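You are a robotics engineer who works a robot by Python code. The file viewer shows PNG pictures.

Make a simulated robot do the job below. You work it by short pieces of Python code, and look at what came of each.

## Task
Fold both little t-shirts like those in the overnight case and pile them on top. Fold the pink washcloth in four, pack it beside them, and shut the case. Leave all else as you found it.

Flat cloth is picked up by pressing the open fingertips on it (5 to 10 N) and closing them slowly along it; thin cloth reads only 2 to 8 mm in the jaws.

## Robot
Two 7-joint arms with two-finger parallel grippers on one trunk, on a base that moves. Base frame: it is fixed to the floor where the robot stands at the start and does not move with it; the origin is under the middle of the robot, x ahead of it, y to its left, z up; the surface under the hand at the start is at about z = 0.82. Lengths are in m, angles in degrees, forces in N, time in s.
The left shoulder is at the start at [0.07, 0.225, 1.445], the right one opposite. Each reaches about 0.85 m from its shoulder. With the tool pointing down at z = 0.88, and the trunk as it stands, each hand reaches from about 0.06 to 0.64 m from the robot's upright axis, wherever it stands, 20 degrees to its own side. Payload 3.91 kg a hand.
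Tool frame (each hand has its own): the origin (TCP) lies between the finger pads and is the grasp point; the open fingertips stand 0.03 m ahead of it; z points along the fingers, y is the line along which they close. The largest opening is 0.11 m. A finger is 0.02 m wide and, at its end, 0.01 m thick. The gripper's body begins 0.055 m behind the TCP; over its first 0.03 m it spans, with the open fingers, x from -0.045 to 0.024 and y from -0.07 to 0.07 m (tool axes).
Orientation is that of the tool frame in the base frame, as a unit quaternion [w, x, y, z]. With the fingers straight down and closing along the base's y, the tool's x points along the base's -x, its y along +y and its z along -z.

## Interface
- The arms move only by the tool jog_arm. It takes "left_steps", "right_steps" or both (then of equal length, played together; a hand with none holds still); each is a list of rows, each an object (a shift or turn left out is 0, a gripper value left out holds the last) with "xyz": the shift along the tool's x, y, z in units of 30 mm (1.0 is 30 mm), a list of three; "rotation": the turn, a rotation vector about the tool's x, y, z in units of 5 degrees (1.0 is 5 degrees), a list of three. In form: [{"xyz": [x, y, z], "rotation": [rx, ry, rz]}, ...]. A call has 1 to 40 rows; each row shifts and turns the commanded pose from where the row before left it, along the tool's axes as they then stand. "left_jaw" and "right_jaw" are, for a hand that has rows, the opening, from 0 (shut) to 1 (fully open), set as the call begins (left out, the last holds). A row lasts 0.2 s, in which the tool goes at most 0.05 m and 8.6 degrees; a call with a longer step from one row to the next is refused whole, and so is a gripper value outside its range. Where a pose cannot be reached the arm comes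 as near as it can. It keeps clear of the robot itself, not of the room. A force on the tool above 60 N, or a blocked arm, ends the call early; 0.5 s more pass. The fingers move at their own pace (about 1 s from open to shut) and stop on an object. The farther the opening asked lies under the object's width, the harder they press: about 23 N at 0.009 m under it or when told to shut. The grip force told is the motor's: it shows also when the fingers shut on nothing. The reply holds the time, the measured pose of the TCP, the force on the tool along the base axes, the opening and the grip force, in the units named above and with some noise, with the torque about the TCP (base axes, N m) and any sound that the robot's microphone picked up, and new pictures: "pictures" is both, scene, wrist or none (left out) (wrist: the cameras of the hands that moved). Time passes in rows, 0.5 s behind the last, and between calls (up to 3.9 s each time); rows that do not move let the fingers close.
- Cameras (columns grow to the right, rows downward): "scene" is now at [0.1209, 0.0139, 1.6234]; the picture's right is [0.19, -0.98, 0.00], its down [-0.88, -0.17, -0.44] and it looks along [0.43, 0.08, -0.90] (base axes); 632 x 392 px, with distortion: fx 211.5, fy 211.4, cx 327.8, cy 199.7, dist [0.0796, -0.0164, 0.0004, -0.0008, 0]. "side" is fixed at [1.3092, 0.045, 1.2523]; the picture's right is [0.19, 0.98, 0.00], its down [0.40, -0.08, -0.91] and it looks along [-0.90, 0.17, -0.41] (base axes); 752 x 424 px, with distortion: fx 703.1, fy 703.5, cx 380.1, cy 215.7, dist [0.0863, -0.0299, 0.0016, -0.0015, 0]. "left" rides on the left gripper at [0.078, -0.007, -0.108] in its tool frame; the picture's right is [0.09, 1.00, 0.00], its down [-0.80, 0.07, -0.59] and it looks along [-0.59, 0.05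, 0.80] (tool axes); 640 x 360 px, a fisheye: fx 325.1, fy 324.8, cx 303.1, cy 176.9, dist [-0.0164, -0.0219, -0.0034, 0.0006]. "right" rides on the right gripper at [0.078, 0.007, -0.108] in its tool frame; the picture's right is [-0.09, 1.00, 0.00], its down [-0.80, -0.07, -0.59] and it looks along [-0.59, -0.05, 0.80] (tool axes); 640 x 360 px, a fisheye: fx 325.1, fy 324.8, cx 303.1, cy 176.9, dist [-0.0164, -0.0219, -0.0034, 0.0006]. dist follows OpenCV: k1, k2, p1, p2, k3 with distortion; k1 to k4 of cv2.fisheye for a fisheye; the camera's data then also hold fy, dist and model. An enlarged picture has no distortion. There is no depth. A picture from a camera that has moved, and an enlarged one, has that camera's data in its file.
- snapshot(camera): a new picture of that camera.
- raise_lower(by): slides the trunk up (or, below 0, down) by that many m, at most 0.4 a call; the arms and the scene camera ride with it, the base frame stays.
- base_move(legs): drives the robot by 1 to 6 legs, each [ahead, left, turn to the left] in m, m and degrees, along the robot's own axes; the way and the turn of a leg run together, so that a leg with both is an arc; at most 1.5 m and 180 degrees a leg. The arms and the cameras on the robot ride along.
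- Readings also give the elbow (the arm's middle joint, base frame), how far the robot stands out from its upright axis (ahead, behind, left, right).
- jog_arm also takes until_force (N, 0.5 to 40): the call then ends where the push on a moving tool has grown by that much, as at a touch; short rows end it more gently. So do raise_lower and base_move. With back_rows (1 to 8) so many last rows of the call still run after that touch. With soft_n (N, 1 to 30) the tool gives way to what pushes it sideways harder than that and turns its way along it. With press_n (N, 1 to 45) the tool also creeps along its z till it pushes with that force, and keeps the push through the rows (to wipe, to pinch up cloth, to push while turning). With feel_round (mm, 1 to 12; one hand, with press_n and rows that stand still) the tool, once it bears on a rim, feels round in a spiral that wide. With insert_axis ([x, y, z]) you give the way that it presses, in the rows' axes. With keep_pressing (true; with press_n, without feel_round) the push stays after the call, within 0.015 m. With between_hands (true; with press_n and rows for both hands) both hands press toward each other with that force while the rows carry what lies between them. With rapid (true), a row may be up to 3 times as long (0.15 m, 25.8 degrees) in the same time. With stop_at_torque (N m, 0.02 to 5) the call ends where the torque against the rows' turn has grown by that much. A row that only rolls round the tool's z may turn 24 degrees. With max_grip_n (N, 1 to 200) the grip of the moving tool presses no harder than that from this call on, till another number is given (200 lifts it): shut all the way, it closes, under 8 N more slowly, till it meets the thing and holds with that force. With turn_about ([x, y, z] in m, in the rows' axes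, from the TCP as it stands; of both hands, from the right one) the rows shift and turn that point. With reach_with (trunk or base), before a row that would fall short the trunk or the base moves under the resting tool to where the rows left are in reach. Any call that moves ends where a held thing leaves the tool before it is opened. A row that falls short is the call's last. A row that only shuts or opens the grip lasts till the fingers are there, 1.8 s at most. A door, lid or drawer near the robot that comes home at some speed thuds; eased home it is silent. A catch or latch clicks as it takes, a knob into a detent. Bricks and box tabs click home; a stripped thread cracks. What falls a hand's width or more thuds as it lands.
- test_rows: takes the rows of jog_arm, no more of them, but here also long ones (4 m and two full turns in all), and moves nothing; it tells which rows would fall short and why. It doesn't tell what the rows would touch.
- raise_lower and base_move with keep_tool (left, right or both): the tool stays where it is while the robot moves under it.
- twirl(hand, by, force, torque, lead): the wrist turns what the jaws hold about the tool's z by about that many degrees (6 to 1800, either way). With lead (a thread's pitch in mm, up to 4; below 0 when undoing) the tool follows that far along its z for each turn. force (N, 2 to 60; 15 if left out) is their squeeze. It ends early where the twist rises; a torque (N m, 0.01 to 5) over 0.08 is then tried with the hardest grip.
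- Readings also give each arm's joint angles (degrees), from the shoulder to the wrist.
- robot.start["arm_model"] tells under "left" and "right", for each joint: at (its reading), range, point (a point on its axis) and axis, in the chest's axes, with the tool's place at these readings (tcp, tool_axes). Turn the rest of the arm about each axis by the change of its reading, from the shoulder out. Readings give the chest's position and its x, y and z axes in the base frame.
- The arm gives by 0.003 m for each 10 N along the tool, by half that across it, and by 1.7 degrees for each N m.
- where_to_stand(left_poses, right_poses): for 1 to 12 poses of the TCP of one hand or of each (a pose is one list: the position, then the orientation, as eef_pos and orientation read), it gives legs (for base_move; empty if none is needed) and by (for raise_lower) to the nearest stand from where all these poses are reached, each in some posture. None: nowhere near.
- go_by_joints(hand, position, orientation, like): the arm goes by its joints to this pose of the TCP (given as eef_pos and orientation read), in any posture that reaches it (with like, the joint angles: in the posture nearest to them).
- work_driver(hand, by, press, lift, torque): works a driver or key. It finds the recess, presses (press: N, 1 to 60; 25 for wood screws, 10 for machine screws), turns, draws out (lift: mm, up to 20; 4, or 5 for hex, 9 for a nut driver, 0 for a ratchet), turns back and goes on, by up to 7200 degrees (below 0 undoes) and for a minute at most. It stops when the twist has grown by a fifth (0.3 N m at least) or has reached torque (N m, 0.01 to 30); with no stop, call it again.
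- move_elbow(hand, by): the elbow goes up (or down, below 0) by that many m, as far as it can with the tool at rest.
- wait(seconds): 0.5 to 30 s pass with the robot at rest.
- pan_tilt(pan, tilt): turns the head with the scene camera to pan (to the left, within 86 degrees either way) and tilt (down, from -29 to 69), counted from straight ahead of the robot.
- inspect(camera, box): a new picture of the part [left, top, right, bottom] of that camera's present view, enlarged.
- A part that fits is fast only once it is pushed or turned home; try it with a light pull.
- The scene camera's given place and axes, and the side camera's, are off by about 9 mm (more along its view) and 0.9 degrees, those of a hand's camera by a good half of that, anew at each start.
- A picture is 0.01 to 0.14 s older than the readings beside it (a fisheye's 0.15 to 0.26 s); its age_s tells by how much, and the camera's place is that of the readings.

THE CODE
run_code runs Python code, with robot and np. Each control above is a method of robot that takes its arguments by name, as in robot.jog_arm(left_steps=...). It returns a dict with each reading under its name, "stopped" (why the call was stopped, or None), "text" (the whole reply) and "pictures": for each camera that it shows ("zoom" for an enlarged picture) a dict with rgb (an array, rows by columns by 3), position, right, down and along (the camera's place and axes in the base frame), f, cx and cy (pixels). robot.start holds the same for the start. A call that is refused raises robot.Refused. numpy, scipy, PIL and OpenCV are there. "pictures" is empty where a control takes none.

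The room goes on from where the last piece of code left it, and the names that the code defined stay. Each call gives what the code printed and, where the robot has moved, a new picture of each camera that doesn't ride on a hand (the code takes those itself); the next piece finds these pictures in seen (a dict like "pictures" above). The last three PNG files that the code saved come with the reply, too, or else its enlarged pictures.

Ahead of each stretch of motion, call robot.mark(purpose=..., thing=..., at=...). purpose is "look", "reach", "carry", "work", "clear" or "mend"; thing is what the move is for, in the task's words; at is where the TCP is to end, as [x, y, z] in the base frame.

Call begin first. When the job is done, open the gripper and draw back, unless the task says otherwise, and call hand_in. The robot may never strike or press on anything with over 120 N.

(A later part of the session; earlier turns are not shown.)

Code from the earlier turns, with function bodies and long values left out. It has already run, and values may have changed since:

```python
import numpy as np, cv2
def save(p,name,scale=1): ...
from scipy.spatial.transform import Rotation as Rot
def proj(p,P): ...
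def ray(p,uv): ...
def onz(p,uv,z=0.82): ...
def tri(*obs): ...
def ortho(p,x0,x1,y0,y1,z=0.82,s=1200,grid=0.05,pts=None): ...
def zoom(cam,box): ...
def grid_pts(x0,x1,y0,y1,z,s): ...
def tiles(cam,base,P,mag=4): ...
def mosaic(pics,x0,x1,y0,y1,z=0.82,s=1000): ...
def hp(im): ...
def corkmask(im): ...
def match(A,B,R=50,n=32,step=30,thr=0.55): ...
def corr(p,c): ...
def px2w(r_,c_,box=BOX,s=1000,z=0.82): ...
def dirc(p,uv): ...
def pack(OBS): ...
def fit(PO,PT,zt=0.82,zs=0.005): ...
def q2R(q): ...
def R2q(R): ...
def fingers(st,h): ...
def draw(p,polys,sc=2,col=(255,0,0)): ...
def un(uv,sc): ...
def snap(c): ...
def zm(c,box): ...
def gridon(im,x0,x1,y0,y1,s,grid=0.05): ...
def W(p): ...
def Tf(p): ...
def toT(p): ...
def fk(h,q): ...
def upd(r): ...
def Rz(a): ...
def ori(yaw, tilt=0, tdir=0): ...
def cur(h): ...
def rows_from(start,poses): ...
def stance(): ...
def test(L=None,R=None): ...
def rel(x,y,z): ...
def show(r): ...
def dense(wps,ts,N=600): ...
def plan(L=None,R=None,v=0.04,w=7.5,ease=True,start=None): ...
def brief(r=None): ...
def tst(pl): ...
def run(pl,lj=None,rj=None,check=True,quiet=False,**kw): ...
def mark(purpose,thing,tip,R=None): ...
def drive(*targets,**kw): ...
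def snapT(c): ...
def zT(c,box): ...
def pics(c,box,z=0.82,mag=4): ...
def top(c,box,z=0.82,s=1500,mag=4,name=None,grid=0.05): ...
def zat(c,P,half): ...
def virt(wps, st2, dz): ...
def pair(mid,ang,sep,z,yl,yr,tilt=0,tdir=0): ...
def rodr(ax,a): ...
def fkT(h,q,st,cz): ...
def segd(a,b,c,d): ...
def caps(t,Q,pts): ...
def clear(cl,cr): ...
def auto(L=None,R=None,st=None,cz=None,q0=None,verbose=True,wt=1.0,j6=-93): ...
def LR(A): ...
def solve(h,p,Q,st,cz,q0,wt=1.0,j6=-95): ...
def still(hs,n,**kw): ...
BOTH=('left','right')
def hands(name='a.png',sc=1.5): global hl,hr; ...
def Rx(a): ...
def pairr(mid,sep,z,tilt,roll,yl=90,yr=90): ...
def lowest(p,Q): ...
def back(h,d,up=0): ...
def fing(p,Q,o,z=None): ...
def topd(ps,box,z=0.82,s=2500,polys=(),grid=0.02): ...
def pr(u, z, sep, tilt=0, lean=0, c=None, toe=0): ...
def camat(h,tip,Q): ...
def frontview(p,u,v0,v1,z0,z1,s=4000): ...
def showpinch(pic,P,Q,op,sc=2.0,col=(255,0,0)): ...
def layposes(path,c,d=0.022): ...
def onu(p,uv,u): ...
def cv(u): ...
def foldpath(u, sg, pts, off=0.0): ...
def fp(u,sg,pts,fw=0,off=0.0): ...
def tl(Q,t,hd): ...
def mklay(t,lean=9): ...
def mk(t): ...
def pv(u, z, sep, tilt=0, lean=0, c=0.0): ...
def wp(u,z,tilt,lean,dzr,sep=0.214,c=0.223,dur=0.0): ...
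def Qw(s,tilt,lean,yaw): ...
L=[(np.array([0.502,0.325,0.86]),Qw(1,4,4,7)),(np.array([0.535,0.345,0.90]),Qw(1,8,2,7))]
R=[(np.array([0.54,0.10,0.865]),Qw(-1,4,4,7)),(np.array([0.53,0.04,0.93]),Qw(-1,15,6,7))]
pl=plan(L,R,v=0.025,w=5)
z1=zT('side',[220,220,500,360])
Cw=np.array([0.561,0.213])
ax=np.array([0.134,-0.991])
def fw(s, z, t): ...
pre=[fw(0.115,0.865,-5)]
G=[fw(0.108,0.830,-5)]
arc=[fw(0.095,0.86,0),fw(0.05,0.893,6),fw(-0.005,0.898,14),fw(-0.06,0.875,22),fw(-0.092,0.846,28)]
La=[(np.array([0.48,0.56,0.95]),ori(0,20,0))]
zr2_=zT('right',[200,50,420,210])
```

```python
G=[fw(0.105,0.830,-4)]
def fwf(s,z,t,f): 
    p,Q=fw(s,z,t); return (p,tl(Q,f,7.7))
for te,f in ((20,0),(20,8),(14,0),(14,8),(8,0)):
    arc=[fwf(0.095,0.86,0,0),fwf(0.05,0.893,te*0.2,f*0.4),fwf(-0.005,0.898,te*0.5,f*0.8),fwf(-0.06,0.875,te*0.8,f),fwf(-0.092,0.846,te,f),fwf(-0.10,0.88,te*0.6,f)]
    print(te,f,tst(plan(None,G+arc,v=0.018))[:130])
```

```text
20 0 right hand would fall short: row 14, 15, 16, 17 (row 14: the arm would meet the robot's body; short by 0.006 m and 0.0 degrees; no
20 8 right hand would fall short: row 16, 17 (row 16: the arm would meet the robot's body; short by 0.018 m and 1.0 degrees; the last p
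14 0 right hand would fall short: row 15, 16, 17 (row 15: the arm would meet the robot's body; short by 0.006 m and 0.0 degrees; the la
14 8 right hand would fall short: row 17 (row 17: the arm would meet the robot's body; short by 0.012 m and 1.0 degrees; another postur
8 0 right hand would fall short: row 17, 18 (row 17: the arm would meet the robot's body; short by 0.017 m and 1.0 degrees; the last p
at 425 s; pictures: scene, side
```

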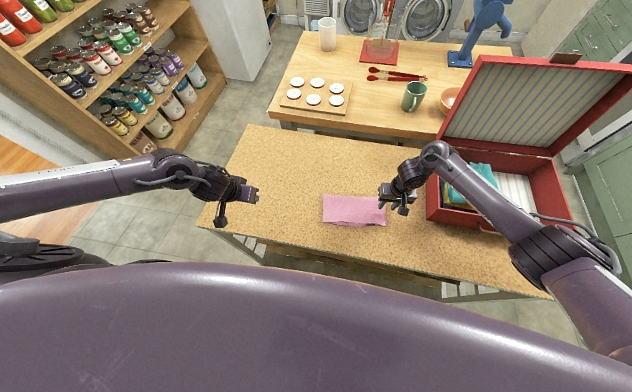

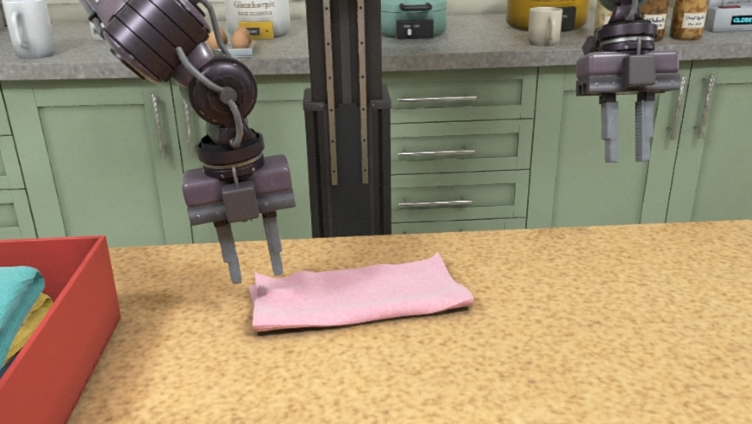

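```python
te,f=20,9
arc=[fwf(0.095,0.86,0,2),fwf(0.05,0.893,te*0.2,f*0.6),fwf(-0.005,0.898,te*0.5,f*0.9),fwf(-0.06,0.875,te*0.8,f),fwf(-0.092,0.846,te,f)]
for ret in (fwf(-0.10,0.875,12,18),fwf(-0.098,0.875,8,22)):
    print(tst(plan(None,G+arc+[ret],v=0.018))[:130])
mark('work','pink washcloth',G[0][0],G[0][1])
run(plan(None,G,v=0.018),quiet=True)
still(['right'],5,press_n=8)
still(['right'],7,press_n=8,right_jaw=0,max_grip_n=25)
run(plan(None,arc[:1],v=0.018))
hr=snapT('right'); save(hr,'a.png',1.5)
z1=zT('side',[220,220,500,360]); save(z1,'b.png',1.4)
```

```text
right hand would fall short: row 16, 17 (row 16: the arm would meet the robot's body; short by 0.012 m and 1.0 degrees; another po
right hand would fall short: row 16, 17 (row 16: the arm would meet the robot's body; short by 0.018 m and 1.0 degrees; another po
  > right joints allow a turn about the tool's z of: [180.0, -320.0]
left tip [0.479 0.561 0.95 ] F [-0.6 -1.1  0.4] open 0.0274 grip 0.1 q [ 24  81 -59 116 -40 -30 108] elb [0.18  0.738 1.358]
right tip [0.576 0.109 0.825] F [-0.6  0.9  4.6] open 0.0353 grip 0.2 q [ 44  17 -62  53 -66 -35  97] elb [ 0.351 -0.08   1.206]
stance [ 0.073  0.217 -0.1  ] chest z 1.4103 t 427.9
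  > right joints allow a turn about the tool's z of: [180.0, -320.0]
left tip [0.479 0.561 0.95 ] F [-0.6 -0.5  0.5] open 0.0274 grip 0.2 q [ 24  81 -59 116 -41 -30 108] elb [0.18  0.738 1.357]
right tip [0.576 0.112 0.826] F [-1.8  2.6  7.5] open 0.0084 grip 22.5 q [ 43  17 -62  53 -65 -35  97] elb [ 0.351 -0.079  1.205]
stance [ 0.073  0.217 -0.1  ] chest z 1.4103 t 430.5
  > right joints allow a turn about the tool's z of: [190.0, -330.0]
left tip [0.479 0.561 0.95 ] F [-1.5 -0.1  1.3] open 0.0274 grip 0.0 q [ 24  81 -59 117 -41 -30 108] elb [0.18  0.738 1.358]
right tip [0.573 0.116 0.856] F [-1.3 -0.7  0.7] open 0.008 grip 21.0 q [ 44  18 -62  61 -71 -43 106] elb [ 0.351 -0.083  1.208]
stance [ 0.073  0.217 -0.1  ] chest z 1.4102 t 431.6
at 432 s; pictures: scene, side, a.png, b.png
```

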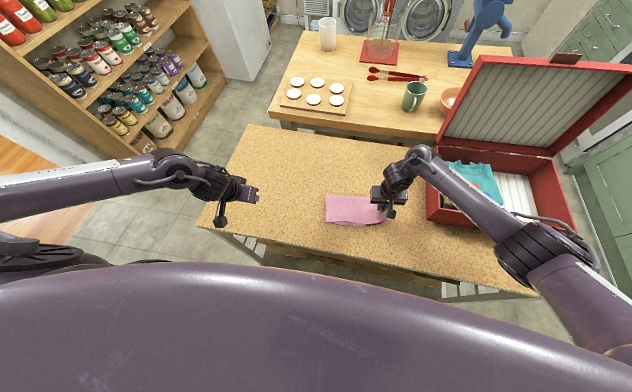

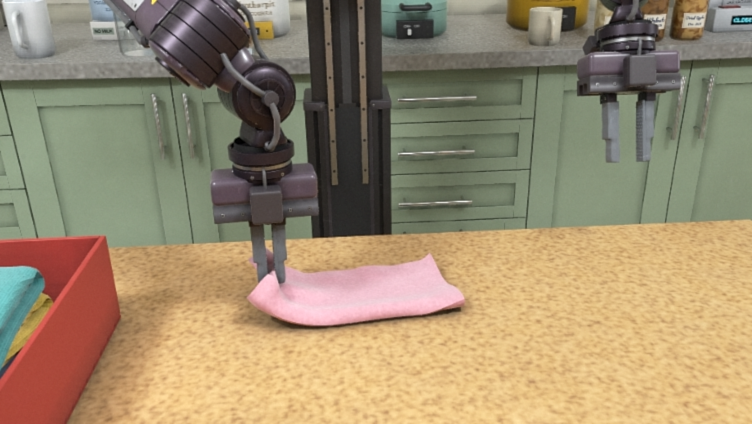

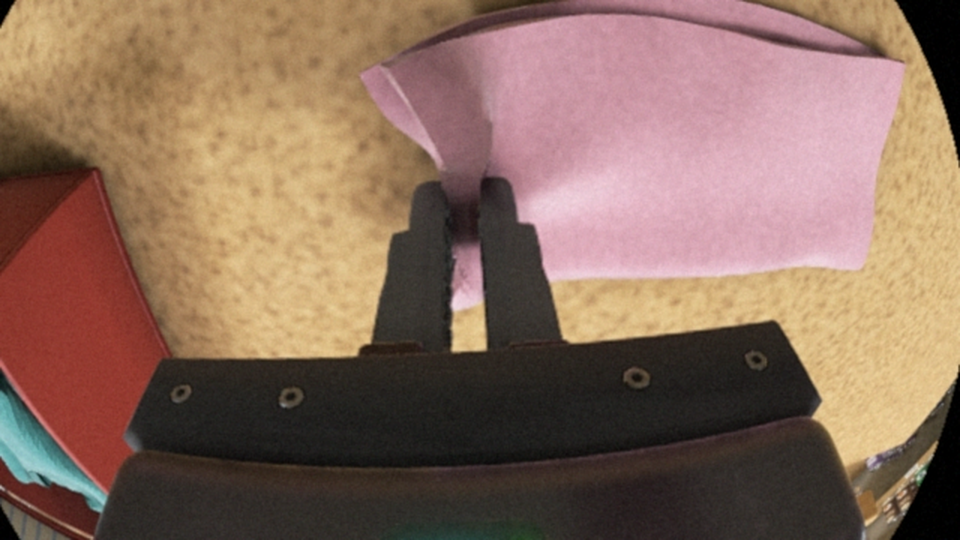

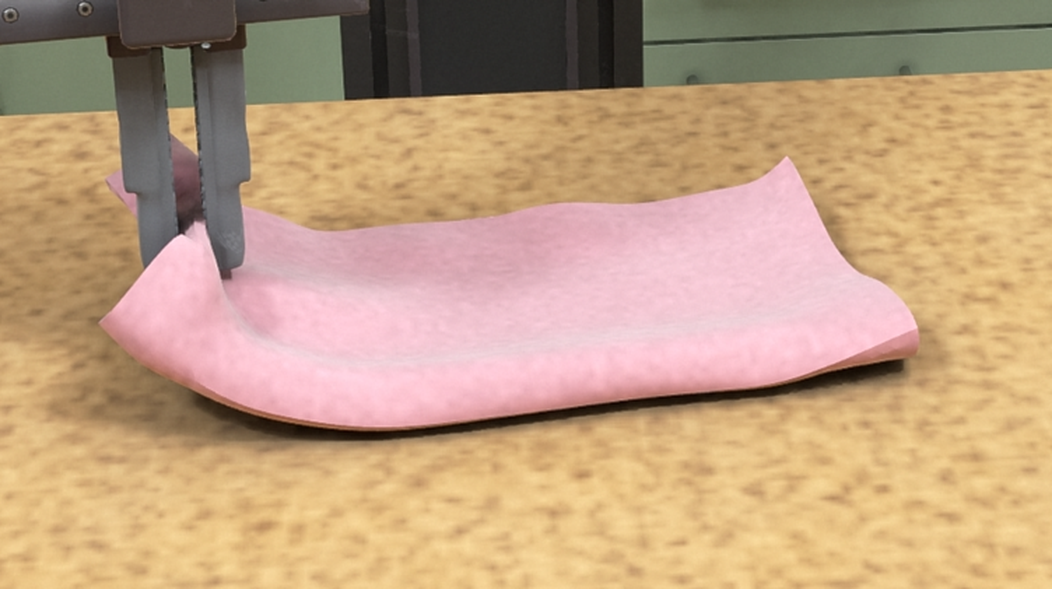

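```python
arc=[fwf(0.055,0.893,4,5),fwf(0.0,0.90,10,8),fwf(-0.05,0.882,16,9),fwf(-0.076,0.856,20,9)]
pl=plan(None,arc,v=0.016,w=4); print(tst(pl))
mark('work','pink washcloth',arc[-1][0],arc[-1][1])
run(pl)
hr=snapT('right'); save(hr,'a.png',1.5)
z1=zT('side',[260,210,500,345]); save(z1,'b.png',1.4)
ps,im=top('scene',(0.44,0.70,0.14,0.40),z=0.83,s=2800,name='c.png')
```

```text
right hand would fall short: row 14, 15 (row 14: the arm would meet the robot's body; short by 0.016 m and 2.0 degrees; the last pose is in reach with the trunk moved by -0.15 m; with reach_with the robot looks for a place from which the rows are in reach)
NOT RUN: right hand would fall short: row 14, 15 (row 14: the arm would meet the robot's body; short by 0.016 m and 2.0 degrees; the last pose is in reach with the trunk moved by -0.15 m; with reach_with the robot looks for a place from which the rows are in reach)
Traceback (most recent call last):
  File "code153", line 4, in <module>
    run(pl)
    ~~~^^^^
  File "code13", line 44, in run
    if 'every row is in reach' not in t: print('NOT RUN:',t); raise RuntimeError('unreachable')
                                                              ^^^^^^^^^^^^^^^^^^^^^^^^^^^^^^^^^
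RuntimeError: unreachable
at 432 s; pictures: scene, side
```

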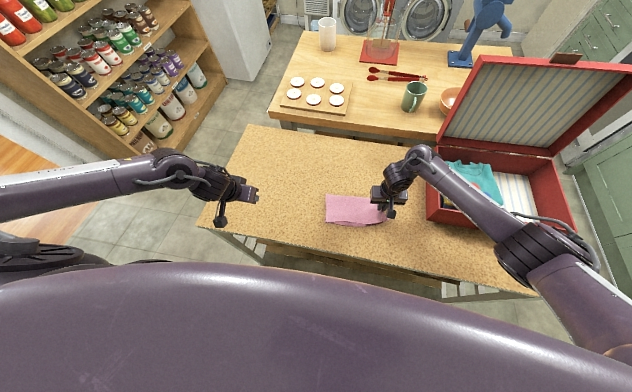

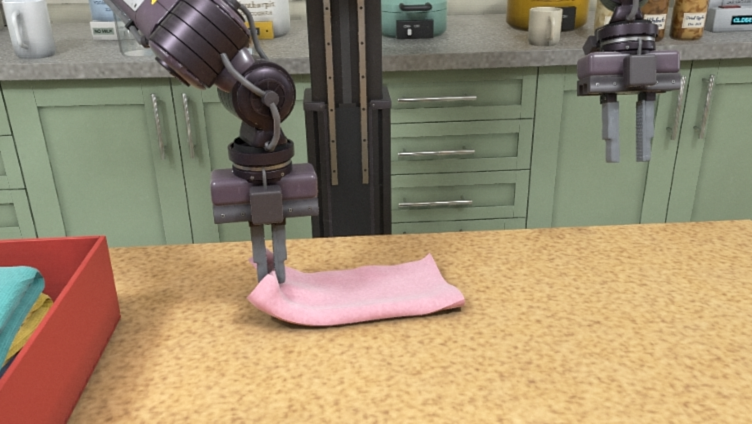

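```python
def mkarc(te,f): return [fwf(0.055,0.893,te*.2,f*.55),fwf(0.0,0.90,te*.5,f*.9),fwf(-0.05,0.882,te*.8,f),fwf(-0.076,0.856,te,f),fwf(-0.086,0.846,te,f),fwf(-0.092,0.88,te*.7,f+3)]
for te,f in ((14,12),(14,16),(8,12),(8,16),(20,16)):
    print(te,f,tst(plan(None,mkarc(te,f),v=0.016,w=4))[:100])
for st in ((0.10,0.30,0),(0.10,0.33,0),(0.073,0.217,22),(0.10,0.28,12)):
    A=[cur('right')]+mkarc(28,5)
    print(st,tst(plan(None,virt(A,st,0),v=0.016,w=4))[:100])
```

```text
14 12 every row is in reach
14 16 every row is in reach
8 12 every row is in reach
8 16 every row is in reach
20 16 right hand would fall short: row 14, 15 (row 14: the arm would meet the robot's body; short by 0.006
(0.1, 0.3, 0) every row is in reach
(0.1, 0.33, 0) every row is in reach
(0.073, 0.217, 22) every row is in reach
(0.1, 0.28, 12) every row is in reach
at 432 s; pictures: scene, side
```

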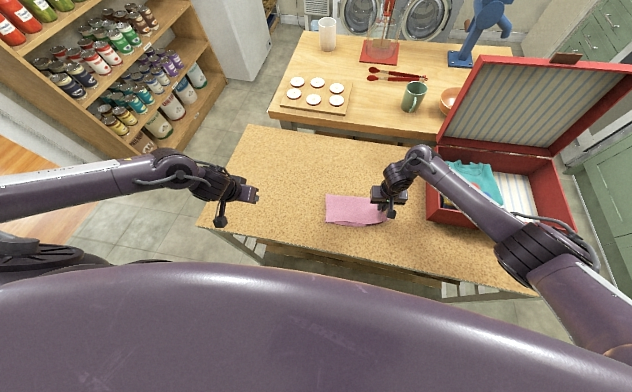

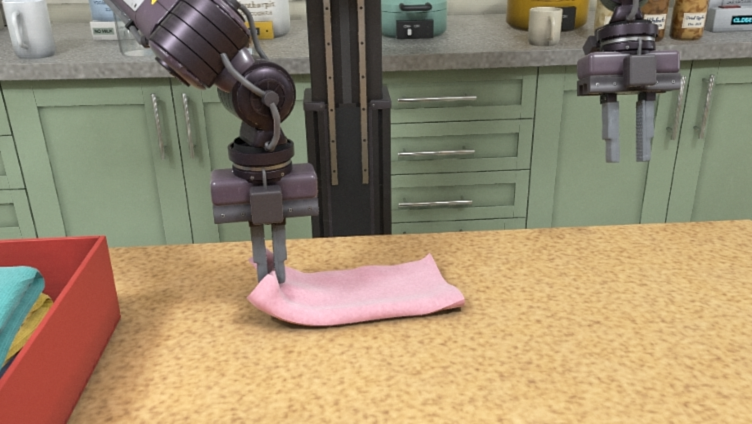

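```python
mark('work','pink washcloth',mkarc(30,3)[3][0],mkarc(30,3)[3][1])
drive((0.10,0.31,0),keep_tool='right')
for te,f in ((34,2),(30,3),(28,5)):
    x=tst(plan(None,mkarc(te,f),v=0.016,w=4)); print(te,f,x[:100])
    if 'every row is in reach' in x: break
run(plan(None,mkarc(te,f)[:4],v=0.016,w=4))
hr=snapT('right'); save(hr,'a.png',1.5)
z1=zT('side',[260,210,500,345]); save(z1,'b.png',1.4)
ps,im=top('scene',(0.44,0.70,0.14,0.40),z=0.83,s=2800,name='c.png')
```

```text
left tip [0.506 0.654 0.95 ] F [-0.9  0.4 -0.2] open 0.0274 grip 0.0 q [ 24  81 -59 116 -40 -30 108] elb [0.207 0.832 1.358]
right tip [0.573 0.116 0.857] F [0.3 0.6 1.2] open 0.008 grip 21.2 q [ 38  33 -58  74 -71 -39 104] elb [ 0.34  -0.064  1.213]
stance [0.099 0.314 0.   ] chest z 1.4102 t 434.4
34 2 every row is in reach
  > right joints allow a turn about the tool's z of: [120.0, -60.0]
left tip [0.506 0.655 0.95 ] F [-1.   0.2  0.3] open 0.0274 grip 0.0 q [ 24  81 -59 117 -41 -30 108] elb [0.207 0.831 1.357]
right tip [0.551 0.289 0.856] F [-1.  -1.   1.4] open 0.0076 grip 20.1 q [ 30  -6 -59  53 -24 -98  68] elb [0.326 0.138 1.158]
stance [0.099 0.314 0.   ] chest z 1.4104 t 440.0
at 440 s; pictures: scene, side, a.png, b.png, c.png
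```

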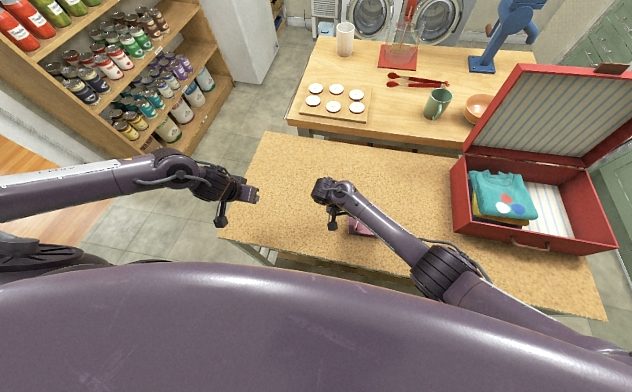

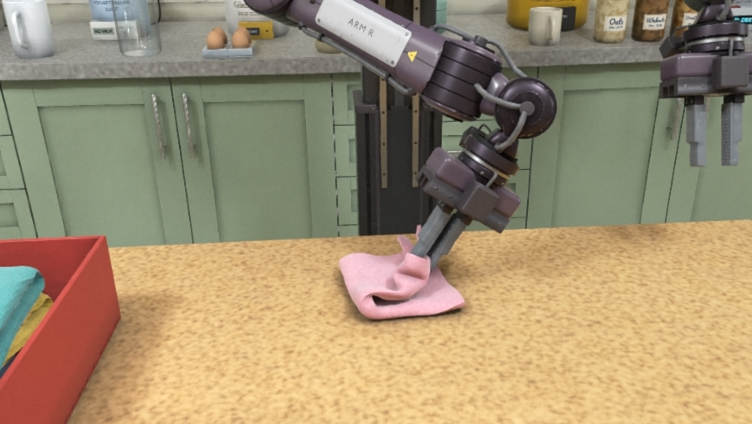

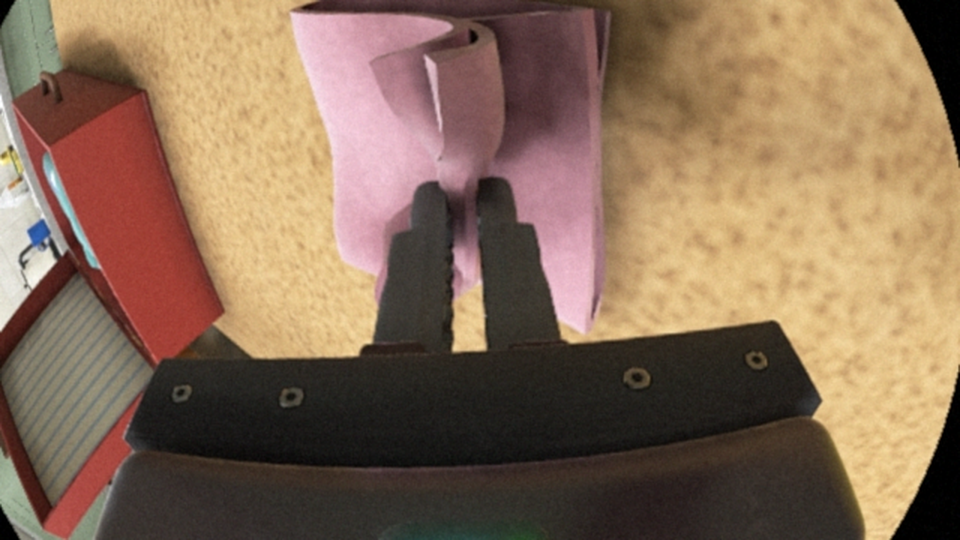

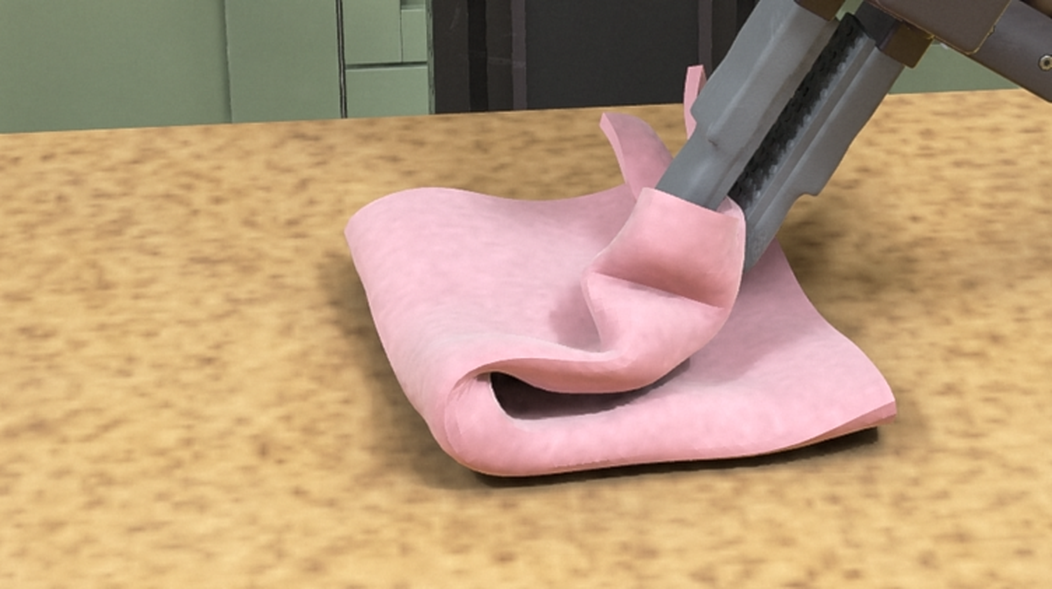

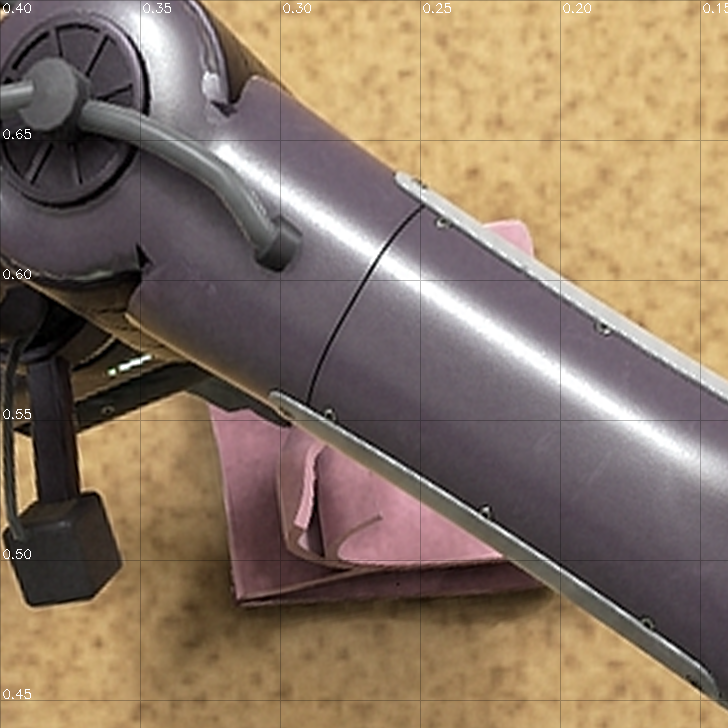

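```python
A=[fwf(-0.081,0.848,37,2)]; B=[fwf(-0.105,0.853,37,2),fwf(-0.125,0.868,33,5)]
x=tst(plan(None,A+B,v=0.012,w=4)); print(x)
if 'every row is in reach' not in x:
    A=[fwf(-0.081,0.848,33,3)]; B=[fwf(-0.105,0.853,30,5),fwf(-0.122,0.868,24,8)]
    print(tst(plan(None,A+B,v=0.012,w=4)))
run(plan(None,A,v=0.008,w=3),quiet=True)
mark('clear','pink washcloth',B[-1][0],B[-1][1])
still(['right'],2,right_jaw=0.27)
run(plan(None,B,v=0.012,w=4))
hr=snapT('right'); save(hr,'a.png',1.5)
z1=zT('side',[260,210,500,345]); save(z1,'b.png',1.4)
```

```text
right hand would fall short: row 2, 3, 4 (row 2: the arm would meet the robot's body; short by 0.003 m and 1.0 degrees; the last pose is in reach with the trunk moved by -0.05 m; with reach_with the robot looks for a place from which the rows are in reach)
every row is in reach
  > right joints allow a turn about the tool's z of: [110.0, -70.0]
left tip [0.506 0.655 0.95 ] F [-0.6  0.   0.4] open 0.0274 grip 0.0 q [ 24  81 -59 116 -41 -30 108] elb [0.207 0.831 1.357]
right tip [0.55  0.294 0.848] F [-0.3  0.3  0.2] open 0.0296 grip 0.0 q [ 30  -7 -60  52 -23 -96  69] elb [0.326 0.14  1.158]
stance [0.099 0.314 0.   ] chest z 1.4104 t 442.0
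  > right joints allow a turn about the tool's z of: [130.0, -300.0]
left tip [0.506 0.655 0.95 ] F [-0.1  0.7  0.7] open 0.0274 grip 0.0 q [ 24  81 -59 116 -41 -30 108] elb [0.207 0.831 1.357]
right tip [0.545 0.334 0.868] F [-1.7 -0.1 -0.6] open 0.0296 grip 0.1 q [ 26  -4 -59  64 -22 -94  71] elb [0.312 0.124 1.147]
stance [0.099 0.314 0.   ] chest z 1.4104 t 443.6
at 444 s; pictures: scene, side, a.png, b.png
```

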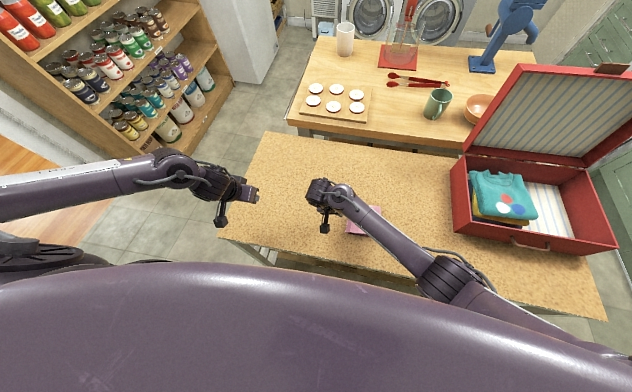

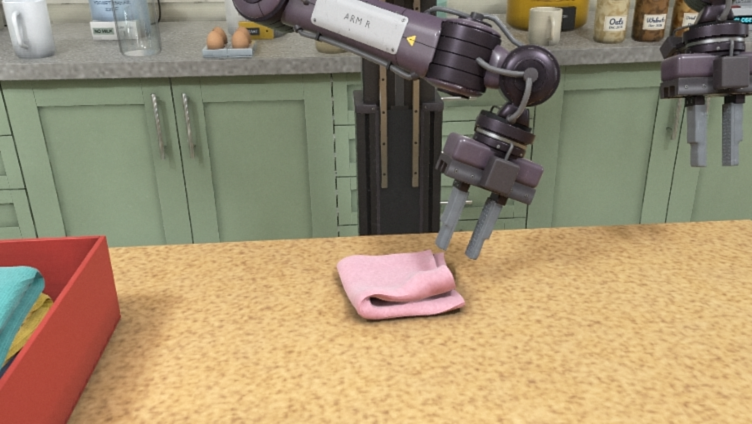

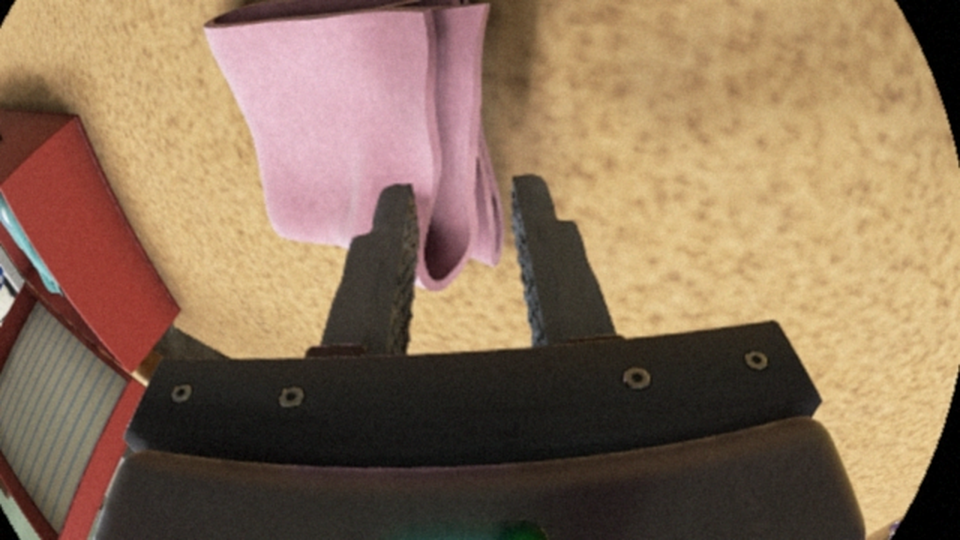

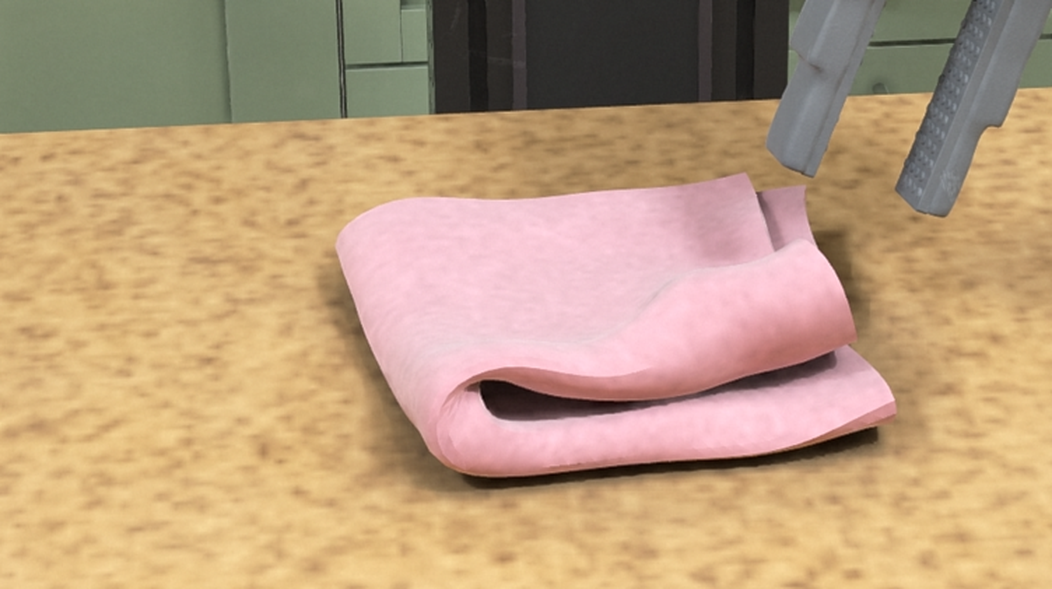

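```python
def Qs(t,f=3,yaw=5): return tl(Rz(yaw)@ori(0,t,90),f,yaw)   # fingers point to the left by t
A=[(np.array([0.548,0.30,0.895]),Qs(-8,8)),(np.array([0.555,0.205,0.885]),Qs(12,5))]
pl=plan(None,A,v=0.025,w=6); print(tst(pl))
mark('reach','pink washcloth',np.array([0.56,0.22,0.83]),Qs(12))
run(pl,rj=0.42)
hr=snapT('right'); save(hr,'a.png',1.5)
ps,im=top('scene',(0.44,0.70,0.14,0.40),z=0.833,s=2800,name='c.png')
```

```text
every row is in reach
  > right joints allow a turn about the tool's z of: [10.0, -290.0]
left tip [0.506 0.655 0.95 ] F [-0.5 -0.5  0.7] open 0.0274 grip 0.0 q [ 24  81 -59 116 -41 -30 108] elb [0.207 0.831 1.357]
right tip [0.555 0.205 0.885] F [-0.2  2.8  1.8] open 0.0467 grip 0.0 q [  2  -8   6  88 -53 -85  41] elb [0.202 0.129 1.115]
stance [0.099 0.314 0.   ] chest z 1.4106 t 445.7
at 446 s; pictures: scene, side, a.png, c.png
```

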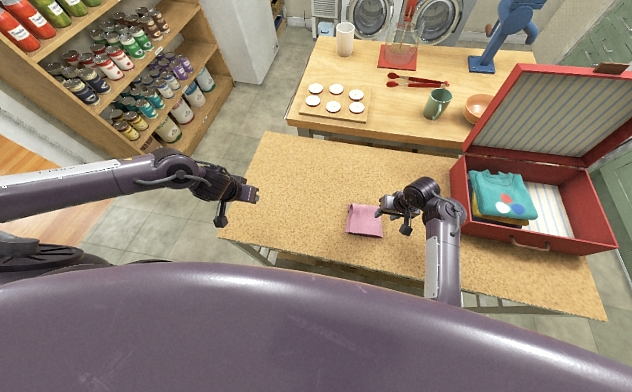

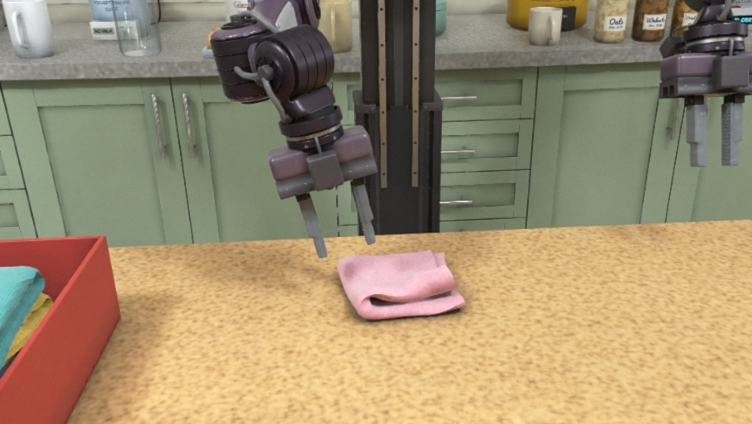

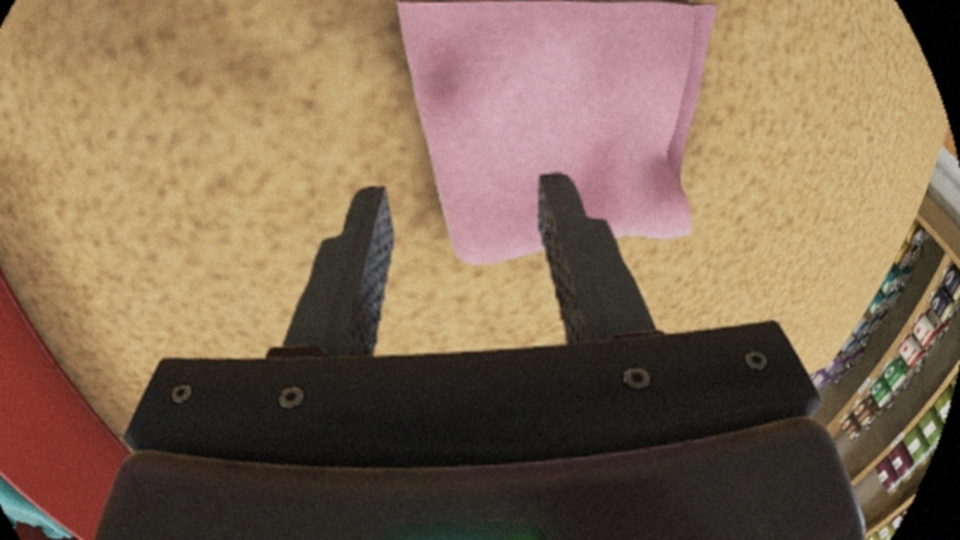

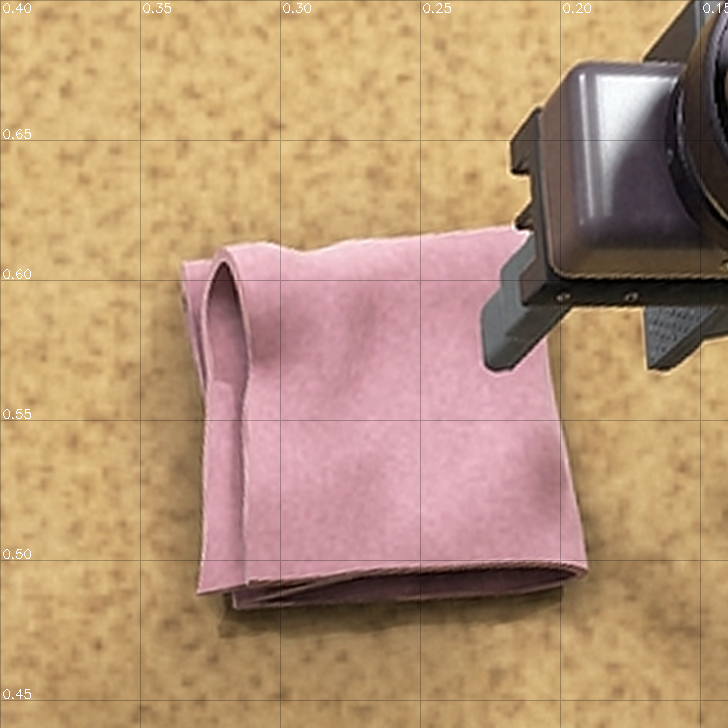

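```python
Qg=Qs(11,2,9.5); Pg=np.array([0.553,0.2195,0.834])
mark('work','pink washcloth',Pg,Qg)
run(plan(None,[(Pg+np.array([0,-0.003,0.02]),Qg),(Pg,Qg)],v=0.018,w=5),quiet=True)
still(['right'],6,press_n=8)
z0=zT('side',[260,210,500,345]); save(z0,'c.png',1.2)
still(['right'],7,press_n=8,right_jaw=0,max_grip_n=25)
p,Q=cur('right')
run(plan(None,[(p+np.array([-0.001,0.006,0.03]),Qs(15,3,9.5))],v=0.015))
hr=snapT('right'); save(hr,'a.png',1.5)
z1=zT('side',[260,210,500,345]); save(z1,'b.png',1.4)
```

```text
> right joints allow a turn about the tool's z of: [70.0, -320.0]
left tip [0.506 0.655 0.95 ] F [-0.5 -0.6  0.7] open 0.0274 grip 0.0 q [ 24  81 -59 116 -41 -30 108] elb [0.207 0.831 1.357]
right tip [0.553 0.22  0.829] F [-1.9 -0.9  4.8] open 0.0464 grip 0.0 q [  6  -2  -4  75 -46 -76  39] elb [0.224 0.099 1.115]
stance [0.099 0.314 0.   ] chest z 1.4106 t 448.2
  > right joints allow a turn about the tool's z of: [70.0, -320.0]
left tip [0.506 0.655 0.95 ] F [-0.7 -1.   0.4] open 0.0274 grip 0.0 q [ 24  81 -59 116 -41 -30 108] elb [0.207 0.831 1.357]
right tip [0.553 0.223 0.83 ] F [-0.8  0.7  7.4] open 0.0106 grip 21.2 q [  7  -2  -4  75 -46 -76  39] elb [0.225 0.1   1.115]
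stance [0.099 0.314 0.   ] chest z 1.4106 t 450.9
  > right joints allow a turn about the tool's z of: [10.0, -320.0]
left tip [0.506 0.655 0.95 ] F [-0.4 -0.5 -0.1] open 0.0274 grip 0.0 q [ 24  81 -59 116 -41 -30 108] elb [0.207 0.831 1.357]
right tip [0.552 0.227 0.857] F [-1.6  1.3  0.7] open 0.0103 grip 20.1 q [  5  -8   5  80 -53 -81  38] elb [0.218 0.126 1.116]
stance [0.099 0.314 0.   ] chest z 1.4106 t 452.0
at 452 s; pictures: scene, side, c.png, a.png, b.png
```

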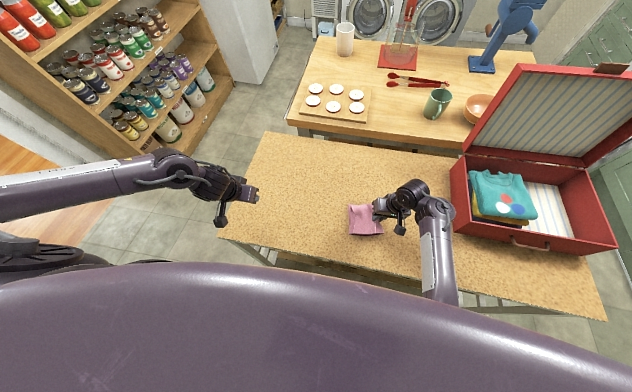

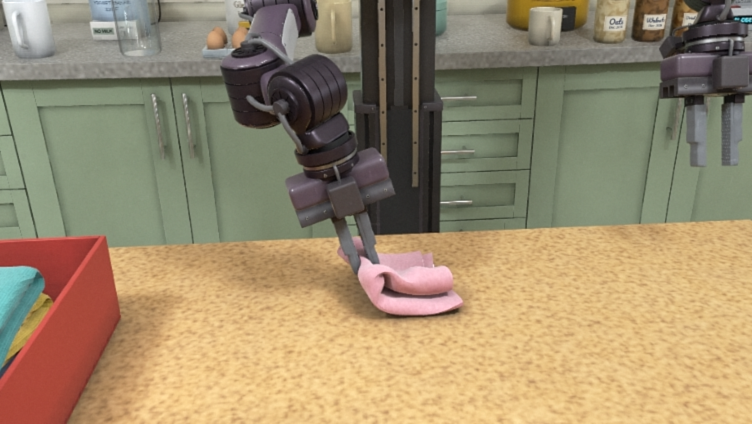

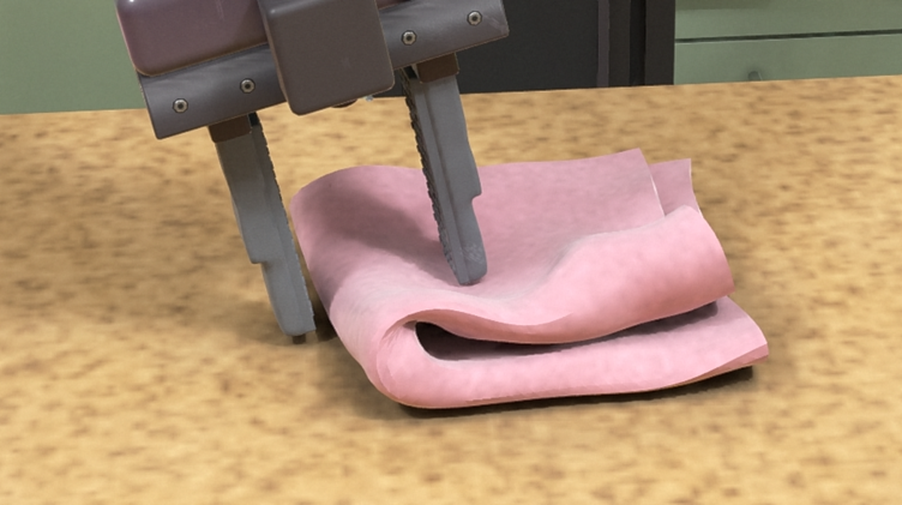

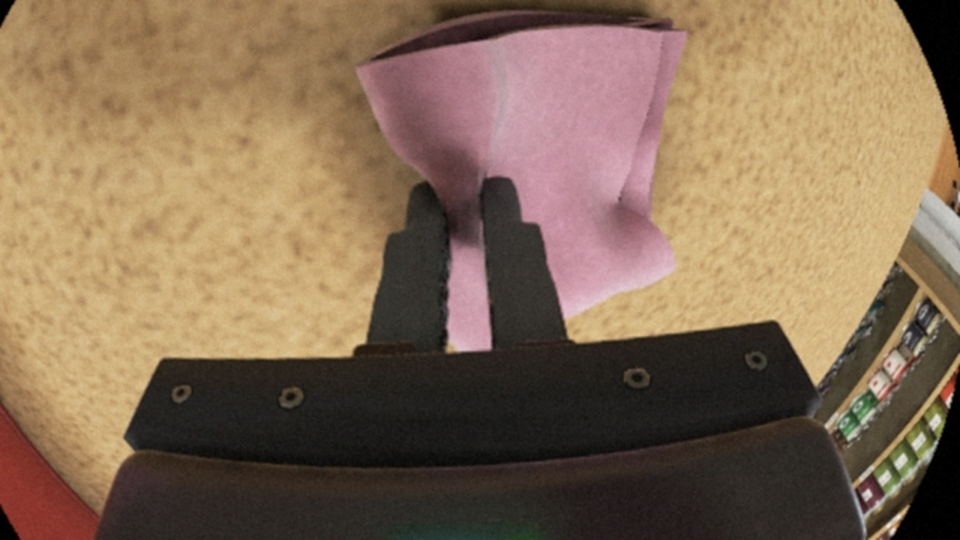

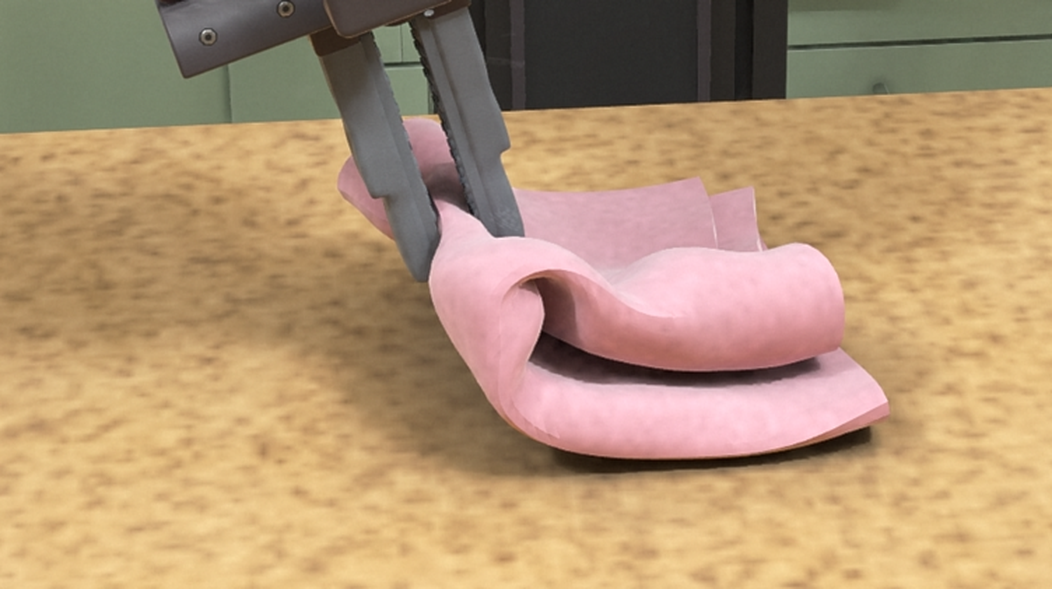

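```python
def Qc(t): return Rot.from_euler('y',-t,degrees=True).as_matrix()@ori(90)
for tt in (14,20,26):
    A=[(np.array([0.55,0.245,0.915]),Qs(16,8,12)),(np.array([0.555,0.225,0.99]),tl(ori(45),tt,20)),(np.array([0.60,0.14,1.065]),Qc(tt))]
    st2=(0.158,-0.182,0)
    B=[(np.array([0.66,-0.357,0.95]),Qc(8)),(np.array([0.70,-0.357,0.915]),Qc(2)),(np.array([0.745,-0.357,0.85]),Qc(-10))]
    x=tst(plan(None,A+virt(B,st2,0),v=0.025,w=6)); print(tt,x[:200])
    if 'every row is in reach' in x: break
mark('carry','pink washcloth',A[-1][0],A[-1][1])
run(plan(None,A,v=0.025,w=6))
hr=snapT('right'); save(hr,'a.png',1.5)
z1=zT('side',[150,60,420,260]); save(z1,'b.png',1.4)
```

```text
14 right hand would fall short: row 28 (row 28: joint 3 at its end (1 is at the shoulder); short by 0.012 m and 2.0 degrees; another posture of the arm reaches the last pose; with reach_with the robot lo
20 right hand would fall short: row 28 (row 28: joint 3 at its end (1 is at the shoulder); short by 0.013 m and 2.0 degrees; another posture of the arm reaches the last pose; with reach_with the robot lo
26 every row is in reach
  > right joints allow a turn about the tool's z of: [120.0, -250.0]
left tip [0.506 0.654 0.95 ] F [-1.   1.   0.7] open 0.0274 grip 0.1 q [ 24  81 -59 116 -40 -30 108] elb [0.207 0.832 1.358]
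right tip [0.6   0.139 1.065] F [-2.7  3.1 -0.4] open 0.0091 grip 18.6 q [ 81  51 -95 116 -69 -33  60] elb [ 0.372 -0.133  1.378]
stance [0.099 0.314 0.   ] chest z 1.4107 t 458.8
at 459 s; pictures: scene, side, a.png, b.png
```

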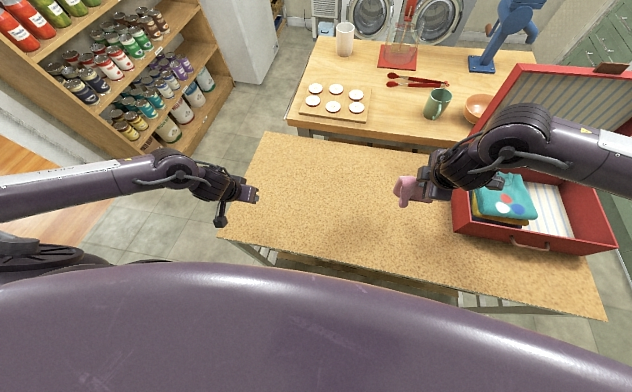

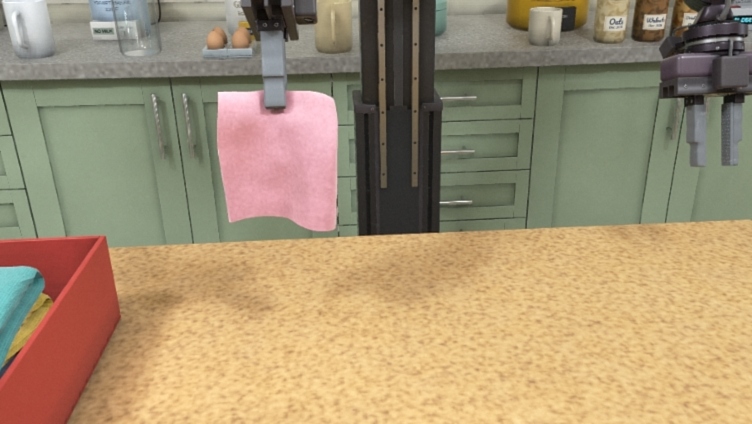

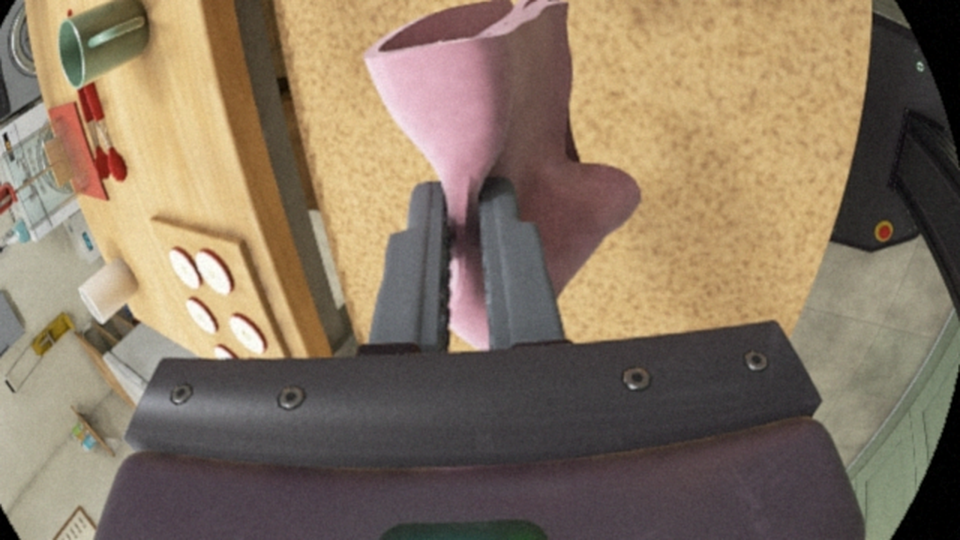

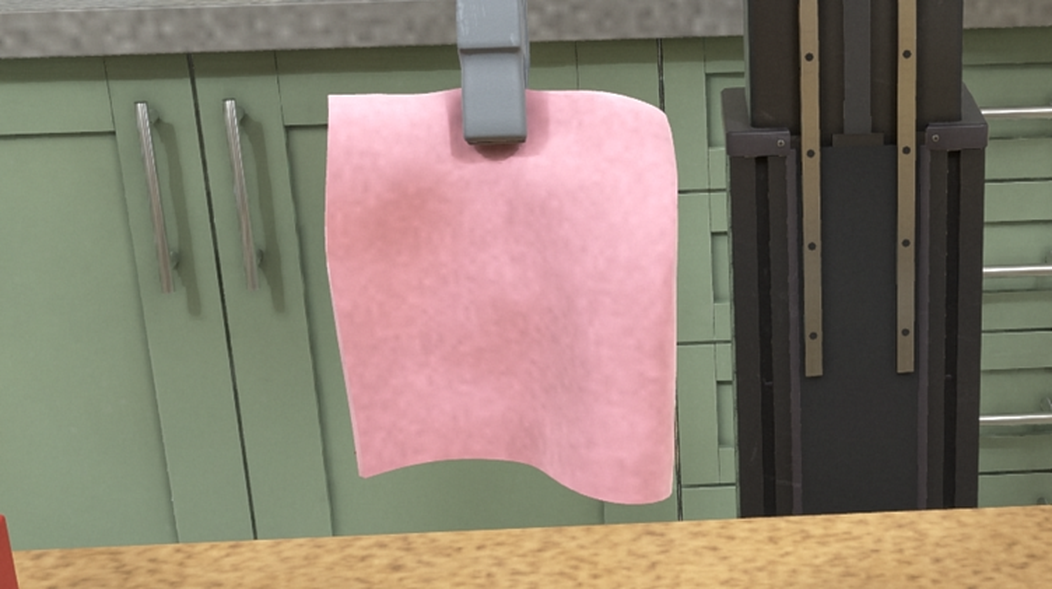

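```python
for uv in((640,503),(362,477),(500,460),(330,96),(665,112)): print(uv,onu(z1,un(uv,1.4),0.59),onu(z1,un(uv,1.4),0.61))
z2=zat('scene',np.array([0.6,0.15,1.0]),30); save(z2,'a.png',1.5)
zl=snapT('left'); save(zl,'b.png',1.5)
```

```text
(640, 503) [0.59  0.18  0.926] [0.61  0.18  0.935]
(362, 477) [0.59  0.079 0.941] [0.61  0.082 0.95 ]
(500, 460) [0.59  0.13  0.945] [0.61  0.131 0.954]
(330, 96) [0.59  0.082 1.083] [0.61  0.086 1.088]
(665, 112) [0.59  0.196 1.074] [0.61  0.196 1.079]
at 459 s; pictures: a.png, b.png
```

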